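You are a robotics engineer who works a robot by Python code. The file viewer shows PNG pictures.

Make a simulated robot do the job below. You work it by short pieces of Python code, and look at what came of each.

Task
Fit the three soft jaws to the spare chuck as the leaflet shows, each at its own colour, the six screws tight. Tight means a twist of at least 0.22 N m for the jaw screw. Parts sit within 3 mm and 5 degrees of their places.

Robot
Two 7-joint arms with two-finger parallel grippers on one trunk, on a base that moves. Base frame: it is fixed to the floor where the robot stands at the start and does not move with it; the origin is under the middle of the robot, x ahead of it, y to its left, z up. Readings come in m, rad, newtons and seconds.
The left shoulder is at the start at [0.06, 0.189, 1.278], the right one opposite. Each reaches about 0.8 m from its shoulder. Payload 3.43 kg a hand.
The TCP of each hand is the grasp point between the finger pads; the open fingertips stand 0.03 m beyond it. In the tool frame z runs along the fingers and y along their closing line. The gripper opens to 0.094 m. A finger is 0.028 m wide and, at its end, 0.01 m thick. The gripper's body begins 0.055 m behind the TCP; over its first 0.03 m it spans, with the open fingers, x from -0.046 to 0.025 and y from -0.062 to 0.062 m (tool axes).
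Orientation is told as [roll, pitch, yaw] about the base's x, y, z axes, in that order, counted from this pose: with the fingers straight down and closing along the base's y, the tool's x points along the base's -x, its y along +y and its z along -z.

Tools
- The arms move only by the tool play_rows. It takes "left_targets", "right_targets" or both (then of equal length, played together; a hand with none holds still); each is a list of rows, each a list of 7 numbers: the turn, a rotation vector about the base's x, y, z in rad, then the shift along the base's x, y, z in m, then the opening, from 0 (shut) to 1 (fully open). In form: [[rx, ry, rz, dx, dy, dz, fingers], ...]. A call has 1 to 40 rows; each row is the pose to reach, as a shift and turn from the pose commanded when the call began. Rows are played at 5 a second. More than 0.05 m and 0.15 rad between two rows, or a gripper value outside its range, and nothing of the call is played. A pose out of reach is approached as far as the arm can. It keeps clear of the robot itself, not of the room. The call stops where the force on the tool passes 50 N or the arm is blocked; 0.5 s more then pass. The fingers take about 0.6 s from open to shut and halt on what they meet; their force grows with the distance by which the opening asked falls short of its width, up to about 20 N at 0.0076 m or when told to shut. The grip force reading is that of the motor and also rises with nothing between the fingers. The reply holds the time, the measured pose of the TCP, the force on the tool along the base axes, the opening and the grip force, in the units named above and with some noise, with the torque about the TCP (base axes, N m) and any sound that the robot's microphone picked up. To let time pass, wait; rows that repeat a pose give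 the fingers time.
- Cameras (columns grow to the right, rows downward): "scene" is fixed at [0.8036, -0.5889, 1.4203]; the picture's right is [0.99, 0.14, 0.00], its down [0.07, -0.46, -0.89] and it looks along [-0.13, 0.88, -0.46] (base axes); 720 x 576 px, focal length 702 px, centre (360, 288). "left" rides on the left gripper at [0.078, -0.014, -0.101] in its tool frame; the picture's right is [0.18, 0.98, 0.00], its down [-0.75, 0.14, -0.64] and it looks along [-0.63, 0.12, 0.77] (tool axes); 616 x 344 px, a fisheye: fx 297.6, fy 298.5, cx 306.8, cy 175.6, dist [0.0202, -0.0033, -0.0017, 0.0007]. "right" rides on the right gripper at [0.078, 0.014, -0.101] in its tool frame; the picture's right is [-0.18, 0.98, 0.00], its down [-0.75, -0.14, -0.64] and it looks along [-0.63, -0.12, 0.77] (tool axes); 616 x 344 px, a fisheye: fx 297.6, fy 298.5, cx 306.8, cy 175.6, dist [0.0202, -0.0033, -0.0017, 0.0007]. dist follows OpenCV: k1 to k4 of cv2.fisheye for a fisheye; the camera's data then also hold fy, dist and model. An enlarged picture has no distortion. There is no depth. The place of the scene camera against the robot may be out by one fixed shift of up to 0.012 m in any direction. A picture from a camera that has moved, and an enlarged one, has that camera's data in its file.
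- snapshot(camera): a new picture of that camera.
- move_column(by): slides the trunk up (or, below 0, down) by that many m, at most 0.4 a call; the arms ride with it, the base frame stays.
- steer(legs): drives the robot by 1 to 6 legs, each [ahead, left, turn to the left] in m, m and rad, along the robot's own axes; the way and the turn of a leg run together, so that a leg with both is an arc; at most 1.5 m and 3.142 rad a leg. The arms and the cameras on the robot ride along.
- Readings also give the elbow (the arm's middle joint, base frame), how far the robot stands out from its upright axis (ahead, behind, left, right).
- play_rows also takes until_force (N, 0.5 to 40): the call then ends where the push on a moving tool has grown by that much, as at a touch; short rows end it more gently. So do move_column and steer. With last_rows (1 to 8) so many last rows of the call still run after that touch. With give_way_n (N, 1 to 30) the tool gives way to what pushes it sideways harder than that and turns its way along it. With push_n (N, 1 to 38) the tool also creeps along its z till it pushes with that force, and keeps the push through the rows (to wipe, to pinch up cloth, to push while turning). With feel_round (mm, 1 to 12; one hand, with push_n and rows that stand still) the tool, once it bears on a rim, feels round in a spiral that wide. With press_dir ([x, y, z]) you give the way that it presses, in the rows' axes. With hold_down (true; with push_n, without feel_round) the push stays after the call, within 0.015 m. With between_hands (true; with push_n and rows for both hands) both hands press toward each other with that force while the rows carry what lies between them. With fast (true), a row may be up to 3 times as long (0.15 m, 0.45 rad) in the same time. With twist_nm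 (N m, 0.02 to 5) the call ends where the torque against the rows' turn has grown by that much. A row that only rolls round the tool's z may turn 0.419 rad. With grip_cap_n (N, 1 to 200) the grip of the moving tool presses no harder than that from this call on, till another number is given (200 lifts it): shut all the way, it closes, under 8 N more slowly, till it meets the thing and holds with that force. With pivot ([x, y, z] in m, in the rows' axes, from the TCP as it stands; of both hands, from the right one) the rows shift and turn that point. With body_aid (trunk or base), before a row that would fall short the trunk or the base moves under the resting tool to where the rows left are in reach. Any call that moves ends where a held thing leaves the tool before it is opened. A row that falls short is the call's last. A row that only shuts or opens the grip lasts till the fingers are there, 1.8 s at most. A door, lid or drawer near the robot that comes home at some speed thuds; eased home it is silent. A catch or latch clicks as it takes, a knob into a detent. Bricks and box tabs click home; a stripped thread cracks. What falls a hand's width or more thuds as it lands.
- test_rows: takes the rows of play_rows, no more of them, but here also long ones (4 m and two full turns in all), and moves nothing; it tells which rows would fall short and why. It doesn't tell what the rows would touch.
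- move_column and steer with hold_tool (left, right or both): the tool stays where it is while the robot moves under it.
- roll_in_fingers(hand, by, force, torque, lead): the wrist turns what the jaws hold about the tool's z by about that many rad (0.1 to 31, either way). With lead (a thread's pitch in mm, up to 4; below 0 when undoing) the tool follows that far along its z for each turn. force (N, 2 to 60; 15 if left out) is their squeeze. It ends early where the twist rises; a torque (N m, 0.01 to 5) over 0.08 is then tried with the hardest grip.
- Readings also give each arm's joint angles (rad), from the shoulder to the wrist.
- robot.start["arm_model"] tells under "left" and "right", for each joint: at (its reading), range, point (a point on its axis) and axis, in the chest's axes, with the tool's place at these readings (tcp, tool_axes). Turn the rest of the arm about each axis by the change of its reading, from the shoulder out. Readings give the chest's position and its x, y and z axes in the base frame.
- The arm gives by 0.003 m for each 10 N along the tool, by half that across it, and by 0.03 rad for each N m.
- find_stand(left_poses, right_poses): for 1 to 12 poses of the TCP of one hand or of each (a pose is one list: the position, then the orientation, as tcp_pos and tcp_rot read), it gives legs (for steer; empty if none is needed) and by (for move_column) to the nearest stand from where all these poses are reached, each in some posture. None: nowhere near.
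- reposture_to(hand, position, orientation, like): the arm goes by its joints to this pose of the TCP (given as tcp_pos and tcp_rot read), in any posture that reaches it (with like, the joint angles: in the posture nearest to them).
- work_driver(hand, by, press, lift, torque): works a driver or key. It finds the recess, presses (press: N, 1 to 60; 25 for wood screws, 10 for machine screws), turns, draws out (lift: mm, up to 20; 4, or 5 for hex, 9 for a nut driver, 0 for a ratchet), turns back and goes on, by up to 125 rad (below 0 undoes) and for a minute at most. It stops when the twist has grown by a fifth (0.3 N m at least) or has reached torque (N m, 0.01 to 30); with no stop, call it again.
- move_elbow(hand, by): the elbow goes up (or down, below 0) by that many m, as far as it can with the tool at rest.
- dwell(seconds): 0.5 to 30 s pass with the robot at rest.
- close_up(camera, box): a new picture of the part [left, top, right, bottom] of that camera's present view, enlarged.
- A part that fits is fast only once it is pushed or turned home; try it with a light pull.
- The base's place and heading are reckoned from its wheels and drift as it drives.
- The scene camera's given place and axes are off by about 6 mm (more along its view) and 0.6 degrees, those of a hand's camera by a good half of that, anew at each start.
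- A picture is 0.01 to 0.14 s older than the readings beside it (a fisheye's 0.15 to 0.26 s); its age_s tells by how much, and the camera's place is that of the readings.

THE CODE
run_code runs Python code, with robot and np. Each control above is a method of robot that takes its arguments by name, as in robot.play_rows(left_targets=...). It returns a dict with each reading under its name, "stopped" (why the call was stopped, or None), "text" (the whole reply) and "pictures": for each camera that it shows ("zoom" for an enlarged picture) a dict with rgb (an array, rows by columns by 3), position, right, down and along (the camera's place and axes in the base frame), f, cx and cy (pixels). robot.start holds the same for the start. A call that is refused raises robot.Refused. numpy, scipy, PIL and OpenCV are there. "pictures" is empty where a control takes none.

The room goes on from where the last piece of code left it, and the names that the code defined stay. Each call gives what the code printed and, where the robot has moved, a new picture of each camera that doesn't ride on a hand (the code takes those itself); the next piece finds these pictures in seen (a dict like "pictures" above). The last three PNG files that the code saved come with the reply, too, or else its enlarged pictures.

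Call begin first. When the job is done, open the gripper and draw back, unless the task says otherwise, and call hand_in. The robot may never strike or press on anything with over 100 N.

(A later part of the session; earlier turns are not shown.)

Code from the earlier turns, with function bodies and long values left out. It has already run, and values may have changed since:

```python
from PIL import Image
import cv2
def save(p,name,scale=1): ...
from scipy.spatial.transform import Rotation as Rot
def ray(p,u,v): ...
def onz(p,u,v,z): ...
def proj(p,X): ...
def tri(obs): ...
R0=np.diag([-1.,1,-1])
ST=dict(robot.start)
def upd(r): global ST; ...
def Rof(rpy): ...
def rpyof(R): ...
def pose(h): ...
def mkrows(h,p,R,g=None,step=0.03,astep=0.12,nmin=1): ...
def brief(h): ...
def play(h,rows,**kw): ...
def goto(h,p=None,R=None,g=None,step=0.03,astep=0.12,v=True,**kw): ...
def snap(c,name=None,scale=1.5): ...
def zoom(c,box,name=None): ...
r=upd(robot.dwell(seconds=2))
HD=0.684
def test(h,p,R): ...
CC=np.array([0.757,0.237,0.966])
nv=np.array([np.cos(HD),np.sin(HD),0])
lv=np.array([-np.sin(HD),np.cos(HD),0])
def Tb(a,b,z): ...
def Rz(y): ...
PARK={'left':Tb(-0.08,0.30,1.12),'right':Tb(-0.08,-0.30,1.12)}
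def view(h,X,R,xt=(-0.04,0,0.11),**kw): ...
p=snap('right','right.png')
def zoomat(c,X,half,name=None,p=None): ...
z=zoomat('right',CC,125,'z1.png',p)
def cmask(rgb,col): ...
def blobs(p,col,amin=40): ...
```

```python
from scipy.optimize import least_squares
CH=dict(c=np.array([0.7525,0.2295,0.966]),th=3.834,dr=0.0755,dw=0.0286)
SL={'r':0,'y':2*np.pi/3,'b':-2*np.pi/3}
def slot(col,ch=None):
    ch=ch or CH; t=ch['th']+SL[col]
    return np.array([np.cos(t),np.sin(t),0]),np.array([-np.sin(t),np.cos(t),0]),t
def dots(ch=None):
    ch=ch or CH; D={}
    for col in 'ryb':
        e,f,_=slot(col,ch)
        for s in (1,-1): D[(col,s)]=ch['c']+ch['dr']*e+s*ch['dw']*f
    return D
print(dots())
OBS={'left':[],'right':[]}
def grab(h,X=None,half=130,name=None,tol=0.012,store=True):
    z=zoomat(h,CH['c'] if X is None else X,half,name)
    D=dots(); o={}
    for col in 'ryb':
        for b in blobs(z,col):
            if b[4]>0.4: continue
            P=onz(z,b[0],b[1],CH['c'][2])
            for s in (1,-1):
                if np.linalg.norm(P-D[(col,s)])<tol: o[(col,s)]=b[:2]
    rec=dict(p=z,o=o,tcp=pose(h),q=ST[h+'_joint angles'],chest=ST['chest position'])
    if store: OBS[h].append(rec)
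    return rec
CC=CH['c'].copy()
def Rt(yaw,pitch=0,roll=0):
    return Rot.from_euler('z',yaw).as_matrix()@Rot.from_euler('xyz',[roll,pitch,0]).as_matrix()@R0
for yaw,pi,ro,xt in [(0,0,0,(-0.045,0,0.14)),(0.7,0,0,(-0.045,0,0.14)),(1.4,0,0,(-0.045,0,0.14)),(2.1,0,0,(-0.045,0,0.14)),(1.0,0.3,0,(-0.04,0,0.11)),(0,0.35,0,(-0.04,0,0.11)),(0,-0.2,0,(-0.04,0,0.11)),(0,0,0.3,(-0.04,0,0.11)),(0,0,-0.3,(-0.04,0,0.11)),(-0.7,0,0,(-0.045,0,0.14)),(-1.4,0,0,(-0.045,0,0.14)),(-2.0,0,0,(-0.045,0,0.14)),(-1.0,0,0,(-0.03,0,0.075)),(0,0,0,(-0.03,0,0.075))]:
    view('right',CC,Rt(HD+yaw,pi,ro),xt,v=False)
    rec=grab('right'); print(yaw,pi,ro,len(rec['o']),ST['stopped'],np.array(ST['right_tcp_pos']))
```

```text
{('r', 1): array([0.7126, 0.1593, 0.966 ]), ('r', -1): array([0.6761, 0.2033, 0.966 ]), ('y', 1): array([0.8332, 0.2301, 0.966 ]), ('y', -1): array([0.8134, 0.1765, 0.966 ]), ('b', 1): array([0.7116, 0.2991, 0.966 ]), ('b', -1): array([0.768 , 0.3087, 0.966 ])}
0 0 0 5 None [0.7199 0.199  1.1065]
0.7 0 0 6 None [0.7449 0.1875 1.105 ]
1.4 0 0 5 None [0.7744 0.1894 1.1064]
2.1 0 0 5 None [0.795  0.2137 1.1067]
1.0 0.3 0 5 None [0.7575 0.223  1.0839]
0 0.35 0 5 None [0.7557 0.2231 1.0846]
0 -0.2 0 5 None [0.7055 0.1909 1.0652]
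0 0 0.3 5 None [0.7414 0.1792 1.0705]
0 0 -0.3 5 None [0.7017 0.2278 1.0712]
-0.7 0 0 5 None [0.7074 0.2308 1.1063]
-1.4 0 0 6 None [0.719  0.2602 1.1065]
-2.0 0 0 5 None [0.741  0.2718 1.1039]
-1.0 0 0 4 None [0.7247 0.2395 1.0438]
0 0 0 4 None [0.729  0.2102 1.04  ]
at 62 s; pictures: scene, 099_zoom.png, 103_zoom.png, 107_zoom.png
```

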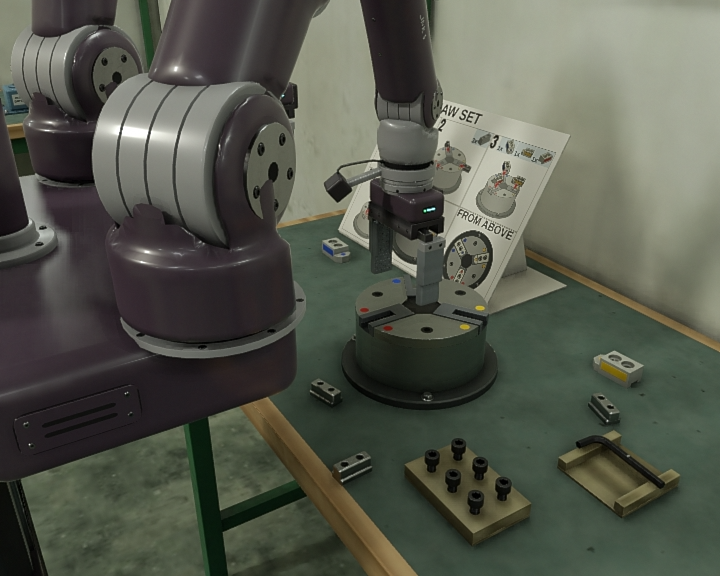

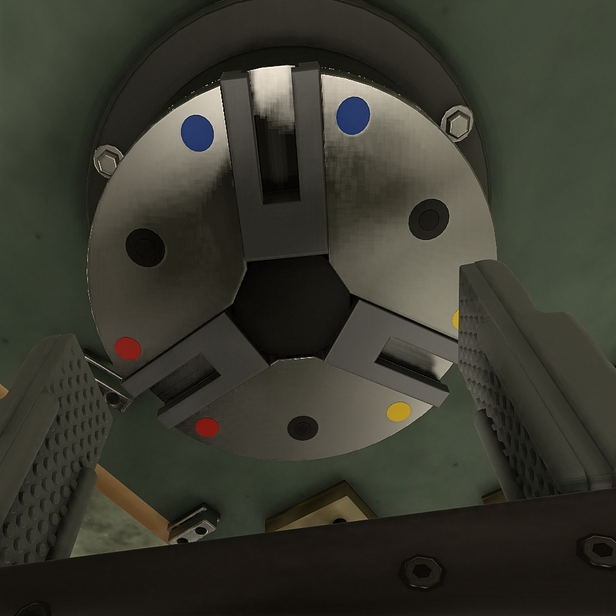

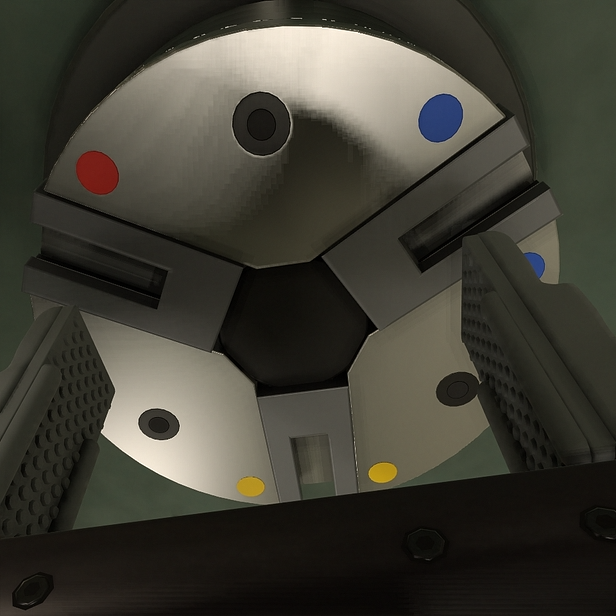

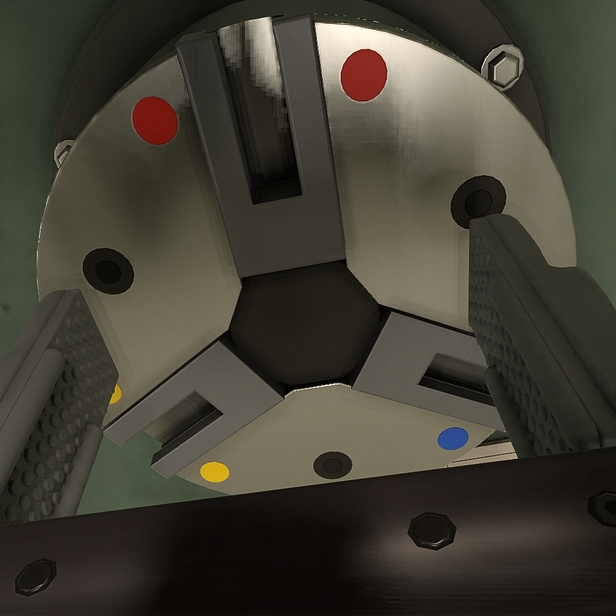

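```python
CAL={'left':np.zeros(6),'right':np.zeros(6),'scene':np.zeros(6)}
def fix(p,c,cal=None):
    cal=CAL[c] if cal is None else cal
    M=np.stack([p['right'],p['down'],p['along']],1).astype(float)
    U,_,Vt=np.linalg.svd(M); M=U@Vt
    q=dict(p); q['position']=np.array(p['position'])+M@cal[:3]
    M2=M@Rot.from_rotvec(cal[3:6]).as_matrix()
    q['right'],q['down'],q['along']=M2[:,0],M2[:,1],M2[:,2]
    return q
def chof(x): return dict(c=x[:3],th=x[3],dr=x[4],dw=x[5])
def res(x,h='right',per=False):
    D=dots(chof(x)); out=[]
    for rec in OBS[h]:
        q=fix(rec['p'],h,x[6:12]); rr=[]
        for k,uv in rec['o'].items():
            dep=(D[k]-q['position'])@q['along']
            rr+=list((proj(q,D[k])[0]-np.array(uv)-0.5)*dep/q['f']*1000)
        out.append(np.array(rr))
    return out if per else np.concatenate(out)
x0=np.r_[CH['c'],CH['th'],CH['dr'],CH['dw'],np.zeros(6)]
s=least_squares(res,x0,x_scale=0.001); print(s.x, 'rms mm',np.sqrt(np.mean(s.fun**2)))
for rr in res(s.x,per=True): print(np.round(rr,2))
cov=np.linalg.inv(s.jac.T@s.jac)*np.mean(s.fun**2); print(np.sqrt(np.diag(cov))*1000)
for rec in OBS['right'][:3]:
    q=fix(rec['p'],'right',s.x[6:]); P,R=rec['tcp']; print(R.T@(q['position']-P),R.T@(rec['p']['position']-P),R.T@q['along'])
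```

```text
[ 0.7511  0.2316  0.9715  3.8317  0.0713  0.0277  0.0032  0.0029  0.0035  0.0021 -0.002   0.001 ] rms mm 0.6213440604938352
[-1.81 -0.21 -1.81 -0.29 -1.69 -0.18 -1.72 -0.25 -1.57 -0.02]
[ 0.   -0.37  0.02 -0.52 -0.07 -0.63 -0.05 -0.56 -0.15 -0.4  -0.03 -0.27]
[ 0.53 -0.14  0.43 -0.19  0.33 -0.26  0.52  0.16  0.43  0.05]
[-0.18  0.23 -0.26  0.26 -0.52  0.2  -0.15  0.21 -0.12  0.22]
[-0.28  0.47 -0.23  0.19 -0.21  0.35 -0.43  0.29 -0.41  0.49]
[ 0.26  0.18  0.17 -0.07  0.25  0.06  0.    0.15  0.08  0.35]
[0.43 0.14 0.4  0.04 0.73 0.18 0.61 0.15 0.83 0.15]
[ 0.47 -0.67  0.44 -0.58  0.5  -0.6   0.53 -0.76  0.74 -0.36]
[ 0.36 -0.32  0.25 -0.26  0.43 -0.39  0.49 -0.44  0.28 -0.2 ]
[1.18 0.39 0.98 0.68 0.84 0.41 0.82 0.22 0.72 0.77]
[-0.91 -0.52 -0.9  -0.55 -0.85 -0.2  -0.82 -0.05 -0.6  -0.47 -0.71 -0.6 ]
[0.44 0.33 0.53 0.29 0.29 0.65 0.32 0.57 0.06 0.6 ]
[ 1.03 -0.6   1.04 -0.39  1.27 -0.34  1.03 -0.58]
[-1.23  0.85 -1.28  0.86 -1.13  0.96 -0.97  1.14]
[ 0.1007  0.0982  0.5015 14.7324  0.6533  0.2637  1.4701  0.7676  2.2102  2.789   8.4542 12.1834]
[ 0.0728  0.0188 -0.0986] [ 0.0777  0.0165 -0.0995] [-0.6288 -0.1205  0.7682]
[ 0.0737  0.0181 -0.1002] [ 0.0787  0.0158 -0.1011] [-0.6308 -0.118   0.7669]
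[ 0.0712  0.0173 -0.0998] [ 0.0761  0.015  -0.1007] [-0.6274 -0.1188  0.7696]
at 62 s; pictures: none, as the robot has not moved
```

```python
NOM={'right':(np.array([0.078,0.014,-0.101]),np.array([[-0.184,0.983,0],[-0.7545,-0.1412,-0.641],[-0.63,-0.118,0.7675]]).T),
     'left':(np.array([0.078,-0.014,-0.101]),np.array([[0.184,0.983,0],[-0.7545,0.1412,-0.641],[-0.63,0.118,0.7675]]).T)}
def fromtcp(p,h,tcp):
    P,R=tcp; t,M=NOM[h]; q=dict(p); q['position']=P+R@t; M=R@M
    q['right'],q['down'],q['along']=M[:,0],M[:,1],M[:,2]; return q
def res2(x,h='right',per=False):
    D=dots(chof(x)); out=[]
    for rec in OBS[h]:
        q=fix(fromtcp(rec['p'],h,rec['tcp']),h,x[6:12]); rr=[]
        for k,uv in rec['o'].items():
            dep=(D[k]-q['position'])@q['along']
            rr+=list((proj(q,D[k])[0]-np.array(uv)-0.5)*dep/q['f']*1000)
        out.append(np.array(rr))
    return out if per else np.concatenate(out)
s2=least_squares(res2,x0,x_scale=0.001); print(s2.x, 'rms mm',np.sqrt(np.mean(s2.fun**2)))
for rr in res2(s2.x,per=True): print(np.round(rr,2))
for rec in OBS['right']:
    P,R=rec['tcp']; q=rec['p']; M=np.stack([q['right'],q['down'],q['along']],1)
    print(R.T@(q['position']-P)*1000, Rot.from_matrix(R.T@M@NOM['right'][1].T).as_rotvec()*1000, rec['q'],rec['chest'])
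```

```text
[ 0.7523  0.2323  0.9707  3.8136  0.0713  0.0277  0.005   0.0013  0.0049 -0.0034 -0.0101  0.0174] rms mm 0.4542670691199402
[ 0.07  0.02 -0.1   0.03 -0.03 -0.55  0.1  -0.35 -0.24 -0.42]
[ 0.88 -0.3   0.74 -0.52  0.32 -0.22  0.28 -0.26  0.57 -0.05  0.77  0.01]
[-0.14  0.61 -0.16  0.64 -0.31  0.64 -0.15  0.35 -0.07  0.43]
[-0.87 -0.29 -0.28 -0.16 -0.52  0.   -0.75 -0.46 -0.54 -0.35]
[1.02 0.24 0.64 0.23 0.63 0.24 0.71 0.4  0.79 0.59]
[-0.45 -0.68 -0.41 -1.23 -0.41 -0.89 -0.75 -1.21 -0.86 -0.84]
[-0.17  0.22 -0.24  0.17 -0.26 -0.04 -0.25  0.14 -0.29 -0.24]
[-0.59  0.13 -0.51  0.03 -0.34  0.58 -0.45  0.5   0.    0.41]
[-0.18  0.36  0.33  0.5   0.15  0.29 -0.09  0.42  0.42  0.57]
[ 0.6   0.07  0.42  0.14  0.68 -0.39  0.63 -0.27  0.52 -0.07]
[-0.34  0.04 -0.33  0.34 -0.6  -0.06 -0.86  0.16 -0.66  0.33 -0.47  0.46]
[0.24 0.34 0.19 0.36 0.37 0.44 0.31 0.22 0.39 0.25]
[-0.18 -0.41  0.37 -0.34  0.61 -0.53  0.41 -0.76]
[-0.27  0.04 -0.12 -0.04 -0.03 -0.    0.14 -0.04]
[ 77.7419  16.5261 -99.5223] [ 0.2498 -1.1586  1.1167] [-0.634, 0.466, 0.255, 1.829, 0.0, 0.592, 0.635] [0.4584, -0.0607, 1.2782]
[  78.6905   15.8187 -101.1106] [-1.6549 -3.5156 -0.5853] [-0.564, 0.445, 0.271, 1.845, 0.003, 0.574, -0.141] [0.4585, -0.0608, 1.2782]
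[  76.149    14.9873 -100.6702] [-0.6126  0.9384 -0.5178] [-0.494, 0.48, 0.258, 1.784, 0.002, 0.62, -0.916] [0.4587, -0.0608, 1.2782]
[ 76.5032  16.0089 -99.7368] [ 0.6031 -1.5376  4.1383] [-0.471, 0.565, 0.229, 1.658, 0.0, 0.691, -1.63] [0.4587, -0.0607, 1.2782]
[  78.1919   17.1824 -100.7198] [ 0.8911 -2.1635 -0.386 ] [-0.623, 0.77, 0.155, 1.494, -0.145, 0.97, -0.4] [0.4577, -0.0619, 1.2809]
[ 78.6875  14.8008 -99.1309] [-2.2076 -1.39    0.0991] [-0.618, 0.792, 0.129, 1.504, -0.131, 0.969, -0.361] [0.4566, -0.0606, 1.2832]
[  78.6776   13.8064 -100.1774] [-1.5233 -1.9805  1.7504] [-0.737, 0.396, 0.48, 1.881, -0.515, 0.264, 1.218] [0.4565, -0.0607, 1.2831]
[  78.1224   14.0397 -101.6495] [ 0.6719  0.4272 -0.8061] [-0.417, 0.37, 0.525, 1.847, 0.794, 0.379, -0.319] [0.459, -0.0609, 1.2822]
[  78.1394   14.2079 -102.4995] [-0.6456  1.1425  0.0035] [-0.801, 0.768, 0.152, 1.585, -0.276, 0.873, 1.0] [0.4589, -0.0597, 1.2827]
[  78.806    13.9093 -100.6232] [ 2.223   0.1482 -2.1078] [-0.679, 0.569, 0.194, 1.738, 0.012, 0.641, 1.361] [0.459, -0.0599, 1.2827]
[ 76.8135  13.2206 -99.4671] [-0.2012 -2.4016 -0.5735] [-0.672, 0.653, 0.164, 1.607, -0.002, 0.717, 2.066] [0.459, -0.0597, 1.2827]
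[  76.8541   14.0259 -101.4082] [1.9663 0.4184 1.446 ] [-0.63, 0.705, 0.148, 1.525, 0.0, 0.764, 2.627] [0.4591, -0.0597, 1.2827]
[  78.5353   12.9083 -101.0392] [ 1.4128  0.3786 -1.7609] [-0.648, 0.707, 0.267, 1.632, 0.007, 0.532, 1.639] [0.4591, -0.0597, 1.2827]
[  79.1448   15.9579 -100.1376] [ 0.0045  0.4433 -0.5543] [-0.62, 0.646, 0.314, 1.726, 0.003, 0.461, 0.613] [0.4591, -0.0597, 1.283]
at 62 s; pictures: none, as the robot has not moved
```

```python
CH.update(c=np.array([0.7517,0.232,0.971]),th=3.825,dr=0.0713,dw=0.0277)
view('right',CH['c'],Rz(HD),(-0.045,0,0.12),v=False)
M0=None
def vshift(rec,M,cal):
    # camera position from dots, orientation held at M
    D=dots(); p=dict(rec['p']); p['right'],p['down'],p['along']=M[:,0],M[:,1],M[:,2]
    def f(x):
        p['position']=x
        return np.concatenate([proj(p,D[k])[0]-np.array(uv)-0.5 for k,uv in rec['o'].items()])
    s=least_squares(f,rec['p']['position'],x_scale=0.001); return s.x,np.sqrt(np.mean(s.fun**2))
cum=np.zeros(3); base=None
for d in [(0,0,0),(0,0,0),(1,0,0),(1,0,0),(1,0,0),(-1,0,0),(-1,0,0),(-1,0,0),(0,0.5,0),(0,0.5,0),(0,-0.5,0),(0,-0.5,0),(0,10,0),(0,-10,0),(0,0,-10),(0,0,10),(10,0,0),(-10,0,0)]:
    d=np.array(d)/1000; cum+=d
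    play('right',[[0,0,0,*d,1]]); upd(robot.dwell(seconds=0.6))
    rec=grab('right',store=False,half=125)
    if M0 is None: M0=np.stack([rec['p']['right'],rec['p']['down'],rec['p']['along']],1)
    x,e=vshift(rec,M0,None)
    cur=np.r_[rec['tcp'][0],rec['p']['position'],x]
    if base is None: base=cur
    print(np.round(cum*1000,1),np.round((cur-base)*1000-np.tile(cum*1000,3),2),len(rec['o']),round(e,2),ST['right_tcp_rot'],rec['q'])
save(rec['p'],'z1.png')
```

```text
[0. 0. 0.] [0. 0. 0. 0. 0. 0. 0. 0. 0.] 5 1.25 [0.003, 0.001, 0.684] [-0.646, 0.51, 0.283, 1.798, 0.009, 0.548, 0.634]
[0. 0. 0.] [-0.1  -0.1   0.    0.   -0.1   0.1   0.02  0.01 -0.03] 5 1.26 [0.003, 0.001, 0.684] [-0.646, 0.51, 0.283, 1.798, 0.009, 0.548, 0.634]
[1. 0. 0.] [ 0.3  -1.8   1.2  -0.5  -0.9   0.6  -0.56 -0.41  0.16] 5 1.26 [0.003, 0.001, 0.684] [-0.644, 0.508, 0.283, 1.799, 0.009, 0.548, 0.634]
[2. 0. 0.] [ 0.1  -2.6   0.6  -0.4  -2.7   2.   -0.14 -0.73  0.32] 5 1.25 [0.003, 0.001, 0.684] [-0.641, 0.508, 0.283, 1.799, 0.009, 0.55, 0.628]
[3. 0. 0.] [ 0.8  -2.1   0.8   0.   -2.2   0.2   0.18 -1.69 -0.31] 5 1.24 [0.003, 0.001, 0.684] [-0.635, 0.506, 0.284, 1.801, 0.009, 0.546, 0.625]
[2. 0. 0.] [ 0.4  -1.2  -1.2   0.5  -1.9  -0.6   0.51 -1.31 -1.06] 5 1.23 [0.003, 0.001, 0.684] [-0.639, 0.51, 0.284, 1.799, 0.009, 0.545, 0.627]
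[1. 0. 0.] [ 0.2  -2.1   0.4   0.9  -1.2   1.4   0.28 -1.52 -0.75] 5 1.24 [0.003, 0.001, 0.684] [-0.641, 0.506, 0.286, 1.803, 0.009, 0.545, 0.63]
[0. 0. 0.] [ 0.8  -2.2  -0.7   2.4  -3.2   0.1   0.73 -2.17 -0.53] 5 1.28 [0.003, 0.001, 0.684] [-0.642, 0.504, 0.286, 1.805, 0.009, 0.543, 0.63]
[0.  0.5 0. ] [ 0.9  -2.3  -1.4   0.9  -1.9   0.1   0.36 -1.7  -1.02] 5 1.24 [0.003, 0.001, 0.684] [-0.644, 0.508, 0.286, 1.801, 0.009, 0.543, 0.632]
[0. 1. 0.] [ 0.2  -2.    0.6   1.2  -1.9   0.3   0.72 -1.66 -0.88] 5 1.26 [0.003, 0.001, 0.684] [-0.642, 0.51, 0.284, 1.799, 0.009, 0.546, 0.632]
[0.  0.5 0. ] [-0.3  -2.5   1.1   0.7  -2.    0.4   0.19 -1.73 -0.73] 5 1.26 [0.003, 0.001, 0.684] [-0.644, 0.506, 0.286, 1.801, 0.009, 0.545, 0.634]
[0. 0. 0.] [-0.3  -2.    1.1   0.7  -1.5   0.5   0.18 -1.26 -0.72] 5 1.25 [0.003, 0.001, 0.684] [-0.644, 0.506, 0.286, 1.801, 0.009, 0.545, 0.634]
[ 0. 10.  0.] [ 0.   -1.   -0.5  -0.7  -3.1   0.3  -0.06 -1.4  -0.96] 4 1.23 [0.003, 0.001, 0.684] [-0.651, 0.532, 0.276, 1.766, 0.009, 0.565, 0.641]
[0. 0. 0.] [ 0.4  -2.2  -0.4  -0.5  -1.7   1.   -0.04 -1.57 -0.49] 5 1.25 [0.005, 0.001, 0.684] [-0.644, 0.504, 0.288, 1.803, 0.009, 0.545, 0.634]
[  0.   0. -10.] [ 0.6  -2.2   0.1   1.6  -1.4   1.2   0.47 -1.93 -0.4 ] 5 1.3 [0.004, 0.002, 0.685] [-0.642, 0.524, 0.298, 1.796, 0.01, 0.518, 0.632]
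[0. 0. 0.] [ 0.5  -4.2   1.2   1.   -3.7   2.   -0.13 -2.47  0.33] 5 1.27 [0.004, 0.002, 0.685] [-0.644, 0.499, 0.29, 1.806, 0.009, 0.545, 0.634]
[10.  0.  0.] [ 0.8  -2.    1.    0.8  -3.5   0.8  -0.3  -1.93  0.37] 5 1.27 [0.006, 0.002, 0.685] [-0.62, 0.508, 0.286, 1.794, 0.009, 0.552, 0.607]
[0. 0. 0.] [ 1.9  -1.2   1.   -0.5  -2.7   1.6   0.79 -1.52  0.39] 5 1.27 [0.004, 0.002, 0.685] [-0.642, 0.501, 0.29, 1.801, 0.009, 0.548, 0.632]
at 84 s; pictures: scene, z1.png
```

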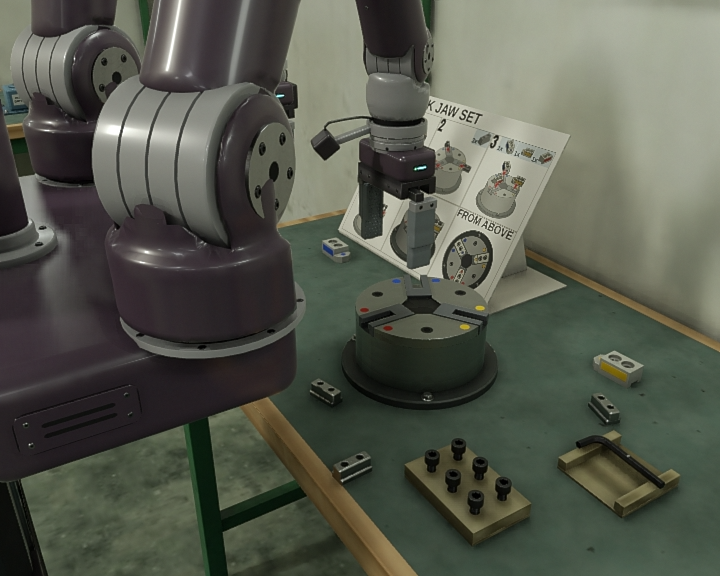

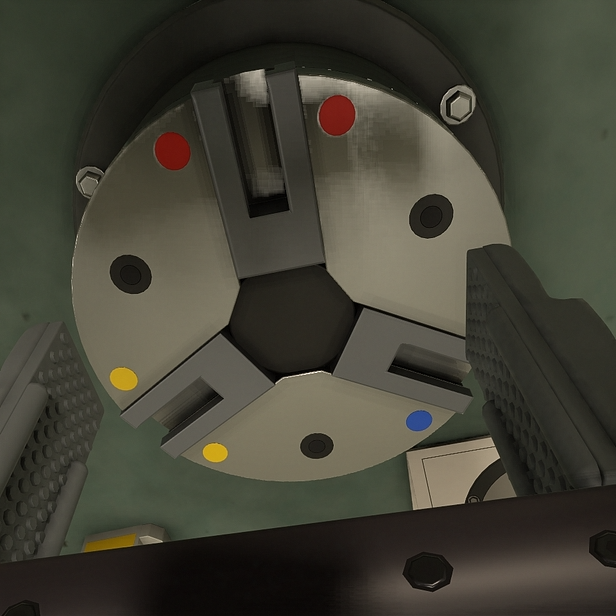

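```python
CC=CH['c'].copy()
for yaw,pi,ro,xt in [(0,0,0,(-0.06,0,0.2)),(0,0,0,(-0.02,0.09,0.2)),(0,0,0,(-0.02,-0.07,0.2)),(0.9,0,0.35,(-0.05,0,0.15)),(0.9,0,-0.3,(-0.05,0,0.15)),(0.9,-0.35,0,(-0.05,0,0.15)),(0.9,0.25,0,(-0.03,0,0.07)),(0.5,0,0,(-0.02,0,0.07))]:
    view('right',CC,Rt(HD+yaw,pi,ro),xt,v=False)
    rec=grab('right',half=130 if xt[2]<0.18 else 100); print(yaw,pi,ro,len(rec['o']),ST['stopped'],np.array(ST['right_tcp_pos']))
goto('right',np.array(ST['right_tcp_pos'])+[0,0,0.06],v=False)
goto('right',PARK['right'],Rz(HD))
for yaw,pi,ro,xt in [(0,0,0,(-0.045,0,0.14)),(-0.7,0,0,(-0.045,0,0.14)),(-1.4,0,0,(-0.045,0,0.14)),(-2.1,0,0,(-0.045,0,0.14)),(-1.0,0.3,0,(-0.04,0,0.11)),(0,0.3,0,(-0.04,0,0.11)),(0,-0.2,0,(-0.04,0,0.11)),(0,0,0.3,(-0.04,0,0.11)),(0,0,-0.3,(-0.04,0,0.11)),(0.7,0,0,(-0.045,0,0.14)),(1.4,0,0,(-0.045,0,0.14)),(2.0,0,0,(-0.045,0,0.14)),(1.0,0,0,(-0.03,0,0.075)),(0,0,0,(-0.03,0,0.075)),(0,0,0,(-0.06,0,0.2)),(0,0,0,(-0.02,-0.09,0.2)),(0,0,0,(-0.02,0.07,0.2)),(-0.9,0,0.3,(-0.05,0,0.15)),(-0.9,0,-0.35,(-0.05,0,0.15)),(-0.9,-0.35,0,(-0.05,0,0.15)),(-0.5,0,0,(-0.045,0,0.14))]:
    view('left',CC,Rt(HD+yaw,pi,ro),xt,v=False)
    rec=grab('left',half=130 if xt[2]<0.18 else 100); print(yaw,pi,ro,len(rec['o']),ST['stopped'],np.array(ST['left_tcp_pos']))
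save(rec['p'],'z1.png')
```

```text
0 0 0 6 None [0.7035 0.1942 1.1697]
0 0 0 6 None [0.7924 0.1479 1.1738]
0 0 0 6 None [0.6928 0.276  1.1715]
0.9 0 0.35 6 None [0.8028 0.1815 1.1089]
0.9 0 -0.3 5 None [0.7095 0.1827 1.1147]
0.9 -0.35 0 6 None [0.7522 0.1311 1.0954]
0.9 0.25 0 4 None [0.7527 0.1675 1.0731]
0.5 0 0 4 None [0.7511 0.1694 1.0703]
right t 102.3 p [0.778  0.1244 1.0861] rpy [ 0.034 -0.099  1.392] F [0.1, 0.3, -1.3] T [0.0, 0.05, -0.01] w 0.094 gf 0.0 stop: None
0 0 0 5 None [0.7168 0.2011 1.1123]
-0.7 0 0 6 None [0.7071 0.2334 1.1097]
-1.4 0 0 5 None [0.7184 0.2609 1.1112]
-2.1 0 0 5 None [0.7457 0.2758 1.1127]
-1.0 0.3 0 5 None [0.7463 0.236  1.0866]
0 0.3 0 5 None [0.7479 0.2275 1.0871]
0 -0.2 0 5 None [0.7065 0.1945 1.0705]
0 0 0.3 5 None [0.7173 0.1932 1.0749]
0 0 -0.3 4 None [0.7009 0.2254 1.0765]
0.7 0 0 3 None [0.7373 0.1912 1.1061]
1.4 0 0 3 None [0.7373 0.1913 1.1061]
2.0 0 0 3 None [0.7373 0.1913 1.1062]
1.0 0 0 3 None [0.7373 0.1912 1.1062]
0 0 0 4 None [0.7319 0.2138 1.0485]
0 0 0 5 None [0.7011 0.1946 1.1698]
0 0 0 6 None [0.682  0.2884 1.1692]
0 0 0 6 None [0.748  0.2079 1.1736]
-0.9 0 0.3 6 None [0.6944 0.198  1.1126]
-0.9 0 -0.35 6 None [0.7133 0.291  1.1107]
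-0.9 -0.35 0 6 None [0.6587 0.2548 1.0947]
-0.5 0 0 6 None [0.7063 0.2239 1.1109]
at 147 s; pictures: scene, z1.png
```

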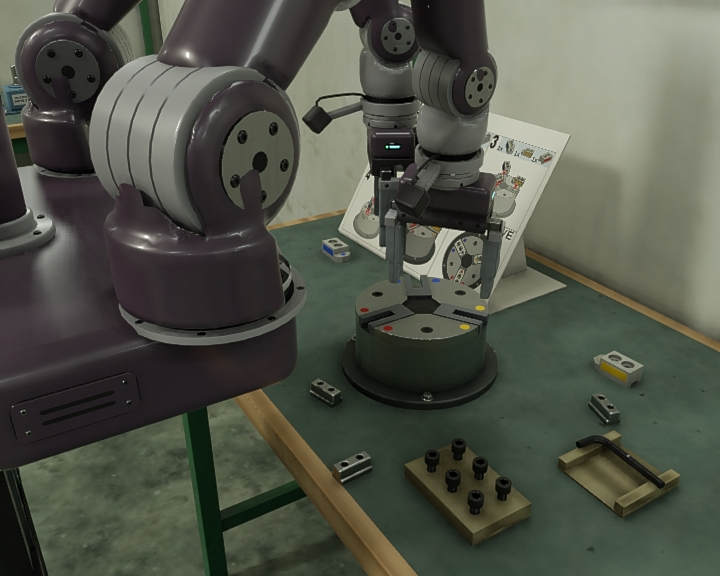

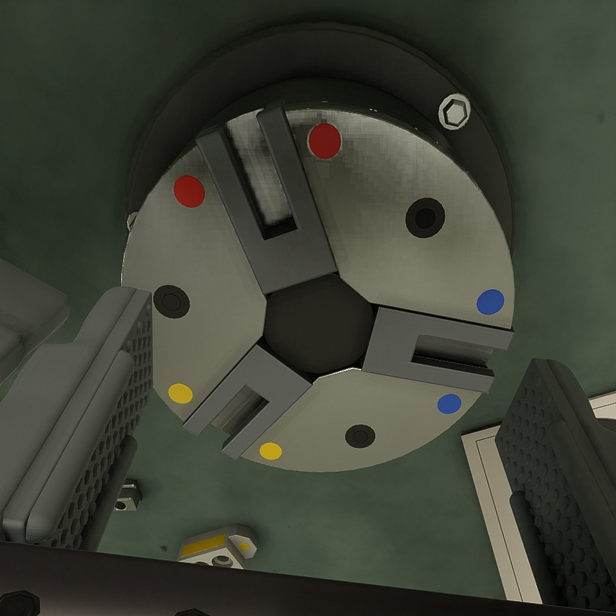

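```python
class Short(Exception): pass
def goto(h,p=None,R=None,g=None,step=0.03,astep=0.12,v=True,chk=True,**kw):
    rows=mkrows(h,p,R,g,step,astep)
    assert len(rows)<=40,len(rows)
    if chk:
        t=robot.test_rows(**{h+'_targets':[[float(x) for x in r] for r in rows]})['text']
        if 'every row is in reach' not in t: raise Short(t)
    r=play(h,rows,**kw)
    if v: brief(h)
    P,Rc=pose(h)
    if chk and not kw.get('until_force'):
        if r['stopped'] or (p is not None and np.linalg.norm(P-p)>0.006) or (R is not None and Rot.from_matrix(R@Rc.T).magnitude()>0.04): raise Short(r['text'])
    return r
r=goto('left',PARK['left'],Rz(HD)); print(r['text'])
print(test('right',PARK['right'],Rz(HD)))
for rec in OBS['right'][-8:]: print(rec['q'],rpyof(rec['tcp'][1]),rec['chest'])
```

```text
left t 149.5 p [0.5051 0.4185 1.12  ] rpy [-0.002  0.001  0.684] F [0.5, -0.1, 0.3] T [-0.01, 0.01, 0.01] w 0.0938 gf 0.0 stop: None
time: 149.5
left_tcp_pos: [0.5051, 0.4185, 1.12]
left_tcp_rot: [-0.002, 0.001, 0.684]
left_wrist_force: [0.5, -0.1, 0.3]
left_wrist_torque: [-0.01, 0.01, 0.01]
left_gripper_width: 0.0938
left_grip_force: 0.0
left_joint angles: [0.506, 0.538, -0.106, 2.299, 0.002, 0.412, -0.506]
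left_elbow: [0.4514, 0.2867, 1.5608]
right_tcp_pos: [0.7784, 0.1246, 1.0851]
right_tcp_rot: [0.032, -0.095, 1.391]
right_wrist_force: [0.0, -1.2, 0.2]
right_wrist_torque: [0.0, 0.04, 0.02]
right_gripper_width: 0.0939
right_grip_force: 0.1
right_joint angles: [-0.374, 0.689, -0.197, 2.363, -2.848, -0.216, 2.519]
right_elbow: [0.7254, 0.0045, 1.5395]
left joints allow a turn about the tool's z of: [2.443, -3.491]
trunk travel left (down, up): [-0.866, 0.124]
robot x, y, heading: [0.4553, -0.0638, 0.681]
stands out: [0.419, 0.251, 0.406, 0.273]
chest position: [0.4594, -0.0616, 1.2941]
chest axes: [[0.7773, 0.6291, -0.0015], [-0.6291, 0.7773, -0.0005], [0.0008, 0.0013, 1.0]]
right hand would fall short: row 1 (row 1: joint 5 at its end (1 is at the shoulder); short by 0.177 m and 0.628 rad; another posture of the arm reaches the last pose; with body_aid the robot looks for a place from which the rows are in reach)
[-0.674, 0.333, 0.215, 1.848, -0.005, 0.74, 0.674] [-0.002 -0.006  0.685] [0.4589, -0.0601, 1.283]
[-0.405, 0.291, 0.227, 1.887, -0.002, 0.737, 0.403] [-0.004  0.002  0.684] [0.4593, -0.0603, 1.283]
[-0.737, 0.569, 0.141, 1.518, 0.002, 0.909, 0.733] [ 0.002 -0.001  0.685] [0.4589, -0.0597, 1.283]
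[-0.272, 0.613, 0.271, 1.581, 0.363, 0.923, -0.885] [0.358 0.    1.581] [0.4585, -0.0612, 1.2867]
[-0.822, 0.339, 0.429, 1.852, -0.585, 0.578, 0.415] [-0.307  0.002  1.588] [0.4586, -0.0608, 1.288]
[-0.38, 0.468, 0.106, 2.405, -0.88, -0.227, 0.374] [ 0.001 -0.352  1.581] [0.4587, -0.0603, 1.2936]
[-0.492, 0.764, -0.227, 2.279, -2.868, -0.23, 2.464] [ 0.016 -0.117  1.583] [0.4583, -0.0613, 1.2885]
[-0.496, 0.773, -0.223, 2.272, -2.873, -0.225, 2.492] [ 0.017 -0.116  1.565] [0.4582, -0.0614, 1.2885]
at 149 s; pictures: scene
```

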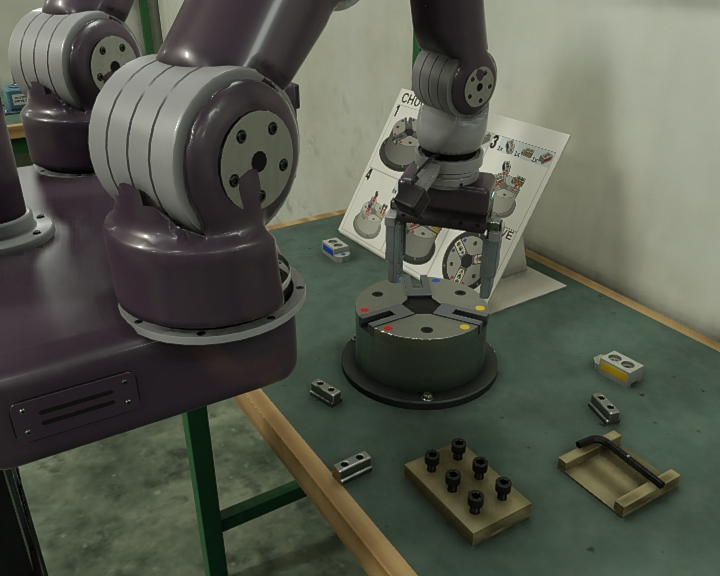

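```python
r=upd(robot.move_column(by=0.10)); brief('right')
QN={'right':[0.5,0.5,-0.1,2.3,0,0.42,-0.5],'left':[0.5,0.5,-0.1,2.3,0,0.42,-0.5]}
pp=PARK['right']+[0,0,0.08]
r=upd(robot.reposture_to(hand='right',position=[float(x) for x in pp],orientation=[0,0,HD],like=[0.2,0.3,0.2,2.2,0,0.42,-0.2])); print(r['text'])
r=upd(robot.move_column(by=-0.115)); brief('right'); brief('left'); print(ST['chest position'])
```

```text
right t 151.3 p [0.7767 0.1241 1.1856] rpy [ 0.031 -0.095  1.391] F [-0.2, 0.2, 0.3] T [-0.02, 0.04, 0.0] w 0.0939 gf 0.0 stop: None
time: 154.8
left_tcp_pos: [0.5064, 0.4189, 1.2227]
left_tcp_rot: [0.0, 0.001, 0.684]
left_wrist_force: [0.0, 1.1, 0.3]
left_wrist_torque: [-0.04, 0.06, 0.02]
left_gripper_width: 0.0938
left_grip_force: 0.0
left_joint angles: [0.506, 0.581, -0.213, 2.349, 0.002, 0.421, -0.503]
left_elbow: [0.451, 0.2834, 1.6624]
right_tcp_pos: [0.8844, -0.0465, 1.2017]
right_tcp_rot: [-0.002, -0.002, 0.687]
right_wrist_force: [-0.2, -0.2, -0.1]
right_wrist_torque: [-0.03, 0.05, -0.01]
right_gripper_width: 0.0939
right_grip_force: 0.0
right_joint angles: [0.234, 0.503, -0.031, 2.388, 0.0, 0.281, -0.243]
right_elbow: [0.7846, -0.0933, 1.6573]
trunk travel left (down, up): [-0.964, 0.026]
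robot x, y, heading: [0.4553, -0.0637, 0.681]
stands out: [0.394, 0.251, 0.406, 0.318]
chest position: [0.4584, -0.0602, 1.3916]
chest axes: [[0.7773, 0.6291, -0.001], [-0.6291, 0.7773, -0.0003], [0.0006, 0.0009, 1.0]]
right t 156.8 p [ 0.884  -0.0465  1.0861] rpy [-0.002 -0.002  0.687] F [0.3, -0.6, -0.2] T [-0.01, -0.02, -0.03] w 0.0939 gf 0.1 stop: None
left t 156.8 p [0.5064 0.418  1.106 ] rpy [0.    0.001 0.684] F [-1.2, 0.6, -0.5] T [0.05, 0.01, -0.01] w 0.0938 gf 0.1 stop: None
[0.4587, -0.0612, 1.2758]
at 157 s; pictures: scene
```

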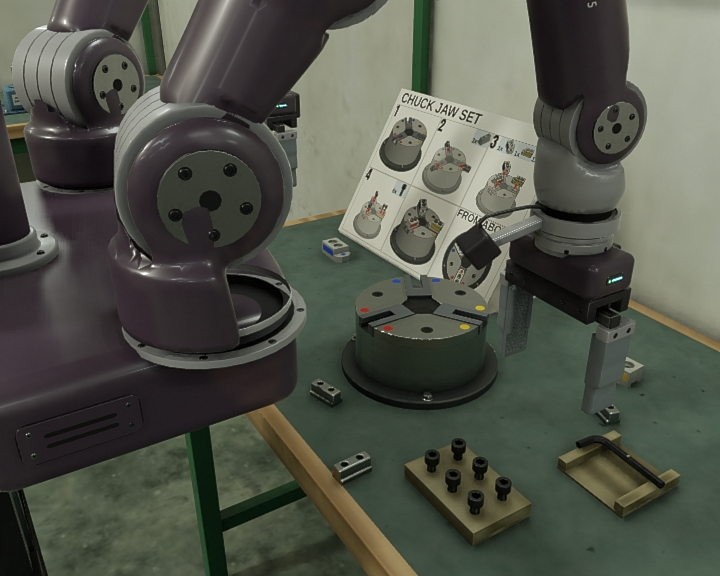

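```python
def orth(M):
    U,_,Vt=np.linalg.svd(M); return U@Vt
def camM(p): return orth(np.stack([p['right'],p['down'],p['along']],1).astype(float))
REP={}
for h in ('left','right'):
    ts=[r['tcp'][1].T@(r['p']['position']-r['tcp'][0]) for r in OBS[h]]
    Ms=Rot.from_matrix([r['tcp'][1].T@camM(r['p']) for r in OBS[h]])
    REP[h]=(np.mean(ts,0),Ms.mean().as_matrix()); print(h,REP[h][0],np.std(ts,0),np.std((Ms*Ms.mean().inv()).as_rotvec(),0))
def tcp_from_cam(p,h):
    R=camM(p)@REP[h][1].T; return np.array(p['position'])-R@REP[h][0],R
def tcp_avg(p,h,tcp):
    P1,R1=tcp; P2,R2=tcp_from_cam(p,h)
    R=Rot.from_matrix([R1,R2]).mean(weights=[2,1]).as_matrix()
    P2=np.array(p['position'])-R@REP[h][0]
    return (P1+P2)/2,R
def setcam(p,P,R,he):
    q=dict(p); q['position']=P+R@he[0]; M=R@he[1]
    q['right'],q['down'],q['along']=M[:,0],M[:,1],M[:,2]; q['tP']=P;q['tR']=R; return q
VW=[(h,r) for h in ('right','left') for r in OBS[h] if len(r['o'])>=4]
PR=[tcp_avg(r['p'],h,r['tcp']) for h,r in VW]
def unpack(x):
    he={'right':(REP['right'][0]+x[6:9],Rot.from_rotvec(x[9:12]).as_matrix()@REP['right'][1]),'left':(REP['left'][0]+x[12:15],Rot.from_rotvec(x[15:18]).as_matrix()@REP['left'][1])}
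    return chof(x),he
def bres(x,per=False):
    ch,he=unpack(x); D=dots(ch); a=[];b=[]
    for i,((h,r),(P,R)) in enumerate(zip(VW,PR)):
        d=x[20+6*i:26+6*i]
        q=setcam(r['p'],P+d[:3],Rot.from_rotvec(d[3:]).as_matrix()@R,he[h])
        X=np.array([D[k] for k in r['o']]); uv=np.array(list(r['o'].values()))
        a.append(((proj(q,X)-uv-x[18:20]*1000)/0.15).ravel()); b.append(d/np.array([5e-4]*3+[1.2e-3]*3))
    if per: return a,b
    return np.concatenate(a+b+[x[6:18]/np.array([3e-3]*3+[6e-3]*3+[3e-3]*3+[6e-3]*3),(x[18:20]*1000-0.5)/0.01])
x0=np.r_[CH['c'],CH['th'],CH['dr'],CH['dw'],np.zeros(12),0.0005,0.0005,np.zeros(6*len(VW))]
sb=least_squares(bres,x0,x_scale=0.001)
cov=np.linalg.inv(sb.jac.T@sb.jac); print(sb.x[:20]); print(np.sqrt(np.diag(cov))[:20])
a,b=bres(sb.x,True); print('px rms',np.sqrt(np.mean(np.concatenate(a)**2))*0.15,'pose rms',np.std(np.array(b),0))
CHb,HE=unpack(sb.x); print(HE)
```

```text
left [ 0.078  -0.0148 -0.101 ] [0.0009 0.0009 0.0009] [0.0012 0.0014 0.0013]
right [ 0.0783  0.015  -0.1006] [0.001  0.0012 0.0008] [0.0012 0.0013 0.0013]
[ 0.7516  0.2319  0.9725  3.835   0.0721  0.028  -0.0038  0.001  -0.0024 -0.0039  0.0002 -0.0018  0.0023 -0.0022  0.0011 -0.0018  0.0009 -0.0019
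  0.0005  0.0005]
[0.0001 0.0001 0.0004 0.0013 0.0001 0.0001 0.0003 0.0002 0.0006 0.0004 0.0004 0.0013 0.0003 0.0002 0.0006 0.0004 0.0004 0.0013 0.     0.    ]
px rms 0.06436172116795288 pose rms [0.7806 0.9924 0.7613 0.4584 0.4323 0.7446]
{'right': (array([ 0.0745,  0.016 , -0.1029]), array([[-0.1823, -0.7544, -0.6306],
       [ 0.9832, -0.1424, -0.1139],
       [-0.0039, -0.6408,  0.7677]])), 'left': (array([ 0.0803, -0.017 , -0.0999]), array([[ 0.1862, -0.7539, -0.63  ],
       [ 0.9825,  0.1411,  0.1216],
       [-0.0028, -0.6417,  0.767 ]]))}
at 157 s; pictures: none, as the robot has not moved
```

```python
CH.update(CHb); CC=CH['c'].copy()
def calp(p,h):
    P,R=tcp_avg(p,h,pose(h)); q=setcam(p,P,R,HE[h]); q['h']=h
    if q.get('dist') is None: q['cx']=q['cx']-0.5; q['cy']=q['cy']-0.5
    return q
def look(h,X,half,name=None):
    s=snap(h); q=calp(s,h); u,v=proj(q,X)[0]
    u=np.clip(u,half,616-half); v=np.clip(v,half,344-half)
    z=zoom(h,[u-half,v-half,u+half,v+half],name)
    return calp(z,h)
def finddots(q,tol=0.008):
    D=dots(); o={}
    for col in 'ryb':
        for b in blobs(q,col):
            if b[4]>0.45: continue
            P=onz(q,b[0],b[1],CH['c'][2])
            for s in (1,-1):
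                if np.linalg.norm(P-D[(col,s)])<tol:
                    dep=np.linalg.norm(P-q['position'])
                    o[(col,s)]=b[:2]
    return o
def reg(qs,tol=0.008,v=True,sp=7e-4,sr=1.2e-3):
    # refine the hand pose of pictures taken at one pose, from the chuck's dots
    single=isinstance(qs,dict); qs=[qs] if single else qs
    D=dots(); os_=[finddots(q,tol) for q in qs]; h=qs[0]['h']; P,R=qs[0]['tP'],qs[0]['tR']
    def mk(d): return [setcam(q,P+d[:3],Rot.from_rotvec(d[3:]).as_matrix()@R,HE[h]) for q in qs]
    def f(d):
        out=[d/np.array([sp]*3+[sr]*3)]
        for q,o in zip(mk(d),os_):
            if o: out.append(((proj(q,np.array([D[k] for k in o]))-np.array(list(o.values())))/(0.15*max(1,q['f']/700))).ravel())
        return np.concatenate(out)
    s=least_squares(f,np.zeros(6),x_scale=0.001)
    if v: print('reg',[len(o) for o in os_],np.round(s.x*1000,2),'res',np.round(np.sqrt(np.mean(s.fun[6:]**2)),2) if len(s.fun)>6 else None)
    out=mk(s.x); return out[0] if single else out
def rect(q,O,e,f,w,hh,res=1e-4):
    # picture on plane O + x e + y f ; x to the right, y up
    nx,ny=int(w/res),int(hh/res)
    xs=(np.arange(nx)-nx/2+0.5)*res; ys=-(np.arange(ny)-ny/2+0.5)*res
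    X=O+xs[None,:,None]*e+ys[:,None,None]*f
    uv=proj(q,X.reshape(-1,3)).reshape(ny,nx,2).astype(np.float32)
    return cv2.remap(np.asarray(q['rgb']).astype(np.uint8),uv[...,0],uv[...,1],cv2.INTER_CUBIC)
def gam(im,g=0.6): return (255*(np.asarray(im)/255.)**g).astype(np.uint8)
def svim(im,name): Image.fromarray(np.asarray(im).astype(np.uint8)).save(name)
Z=np.array([0,0,1.])
e,f,t=slot('r')
X=CC+0.08*e
view('right',X,Rz(t+np.pi),(-0.045,0,0.03))
qa=look('right',CC+0.03*e,170,'z1.png'); qb=look('right',CC+0.07*e,60)
qa,qb=reg([qa,qb]); svim(gam(qb['rgb']),'z2.png')
```

```text
right t 160.3 p [0.6578 0.153  1.0018] rpy [-0.002  0.     0.687] F [0.5, -0.8, -1.3] T [-0.01, -0.01, 0.01] w 0.0939 gf 0.0 stop: None
reg [2, 2] [-0.36  0.07  0.16  0.22  0.18 -0.25] res 0.82
at 161 s; pictures: scene, z1.png, z2.png
```

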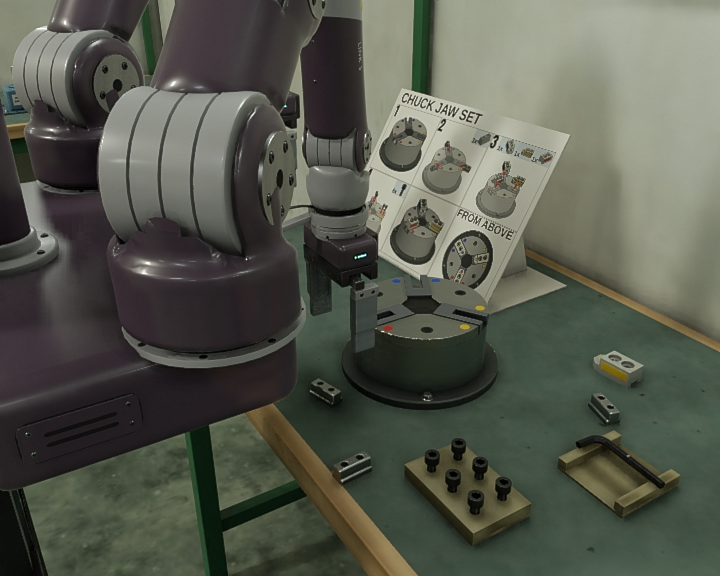

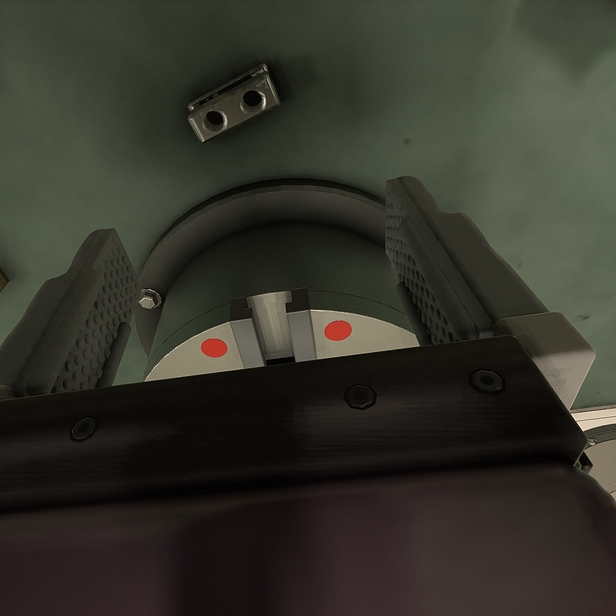

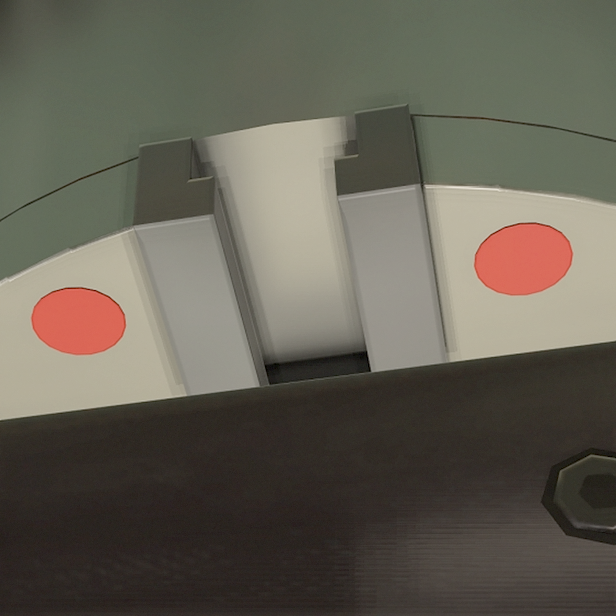

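```python
goto('right',pose('right')[0]+[0,0,0.04],v=False)
view('right',CC+0.065*e,Rz(t+np.pi),(0.035,0,0.05))
qc=look('right',CC+0.02*e,170); qd=look('right',CC+0.06*e,65)
qc,qd=reg([qc,qd]); svim(gam(qd['rgb']),'z2.png');svim(gam(qc['rgb']),'z1.png')
```

```text
right t 163.0 p [0.7291 0.2137 1.022 ] rpy [0.004 0.006 0.697] F [-0.1, -0.4, 0.5] T [0.02, -0.02, -0.04] w 0.0939 gf 0.1 stop: None
reg [2, 2] [-0.41 -0.95  0.64 -0.22  0.1   0.02] res 0.61
at 164 s; pictures: scene, z2.png, z1.png
```

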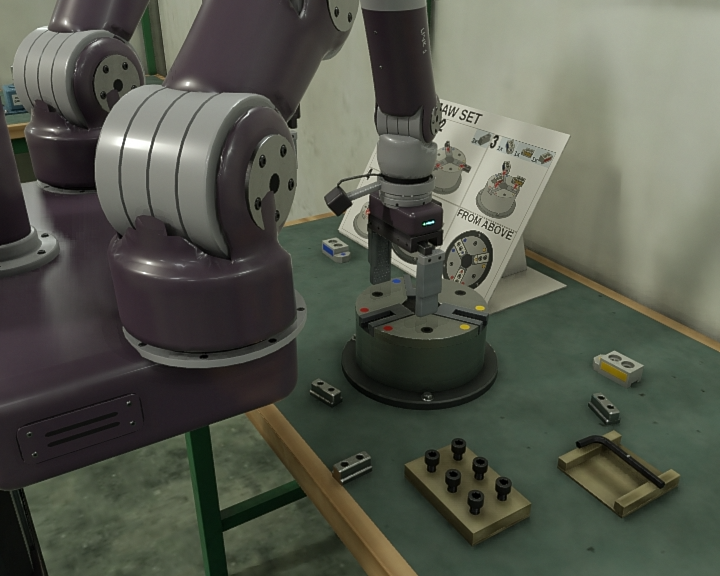

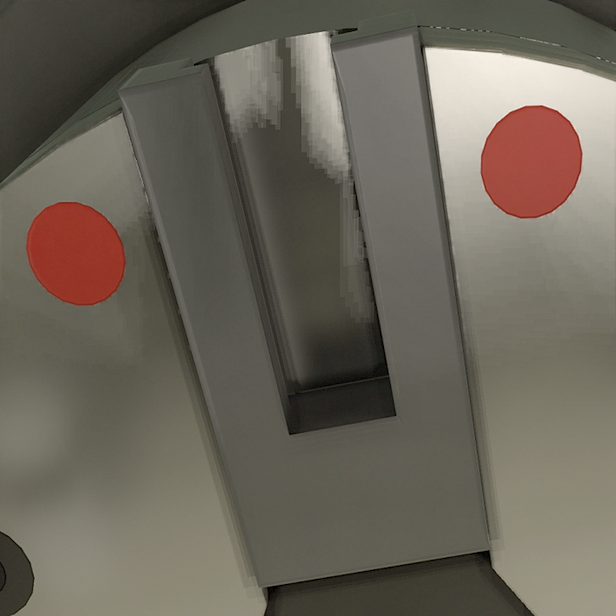

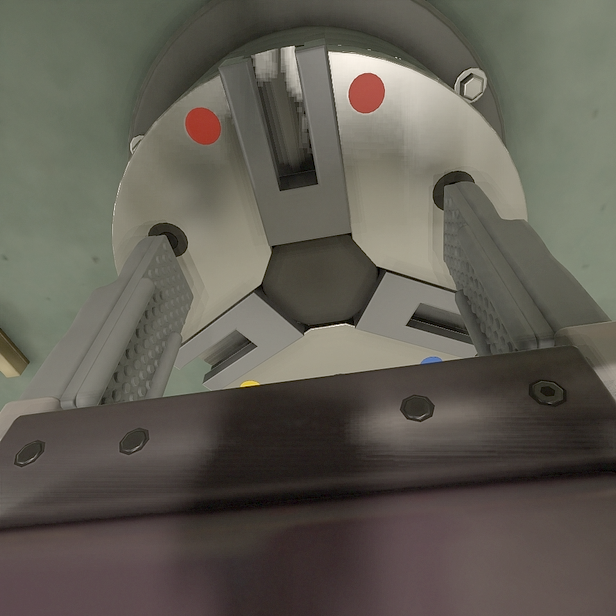

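```python
def toslot(X,col):
    e,f,_=slot(col); d=np.array(X)-CH['c']; return np.array([d@e,d@f,d[2]])*1000
def fromslot(x,col):
    e,f,_=slot(col); return CH['c']+(x[0]*e+x[1]*f+x[2]*Z)/1000
def onplane(p,u,v,O,n):
    o,d=ray(p,u,v); return o+d*((O-o)@n)/(d@n)
for a,b in [((134,225),(119,91)),((420,184),(419,28)),((338.5,196),(334,44)),((408,104.5),(415,12))]:
    X,er=tri([(qb,*a),(qd,*b)]); print(toslot(X,'r'),np.array(er)*1000)
for Re in (0.0855,):
  for a in [(134,225),(213.5,215),(338.5,196),(420,184),(213,177.5),(189,180.5),(335,158.5),(358,155),(191,138),(140,145),(355.5,112),(408,104.5)]:
    print(a,toslot(onplane(qb,*a,CC+Re*e,e),'r'))
for a in [(289.5,434),(396,415),(262,587),(488,550)]: print(a,toslot(onz(qd,*a,CC[2]+0.003),'r'))
```

```text
[87.8494 16.865   1.6344] [0.0031 0.0031]
[ 87.6741 -17.0871   1.6047] [0.0908 0.0908]
[87.927  -7.6451  1.9071] [0.1258 0.1258]
[ 87.556  -17.0505 -13.9337] [0.0851 0.0851]
(134, 225) [85.5    17.5869 -1.1537]
(213.5, 215) [85.5     7.8006 -0.8466]
(338.5, 196) [85.5    -7.308  -0.9672]
(420, 184) [ 85.5    -16.9947  -0.9745]
(213, 177.5) [85.5     7.9615 -7.9499]
(189, 180.5) [85.5    10.9916 -8.0663]
(335, 158.5) [85.5    -7.2483 -8.0897]
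(358, 155) [ 85.5    -10.0827  -8.1   ]
(191, 138) [ 85.5     10.9595 -16.6143]
(140, 145) [ 85.5     17.6769 -16.7875]
(355.5, 112) [ 85.5    -10.3055 -16.7744]
(408, 104.5) [ 85.5    -16.9633 -16.6599]
(289.5, 434) [46.1877  7.0303  3.    ]
(396, 415) [46.1608 -7.3105  3.    ]
(262, 587) [24.5484 16.2368  3.    ]
(488, 550) [ 24.4605 -16.7704   3.    ]
at 164 s; pictures: none, as the robot has not moved
```

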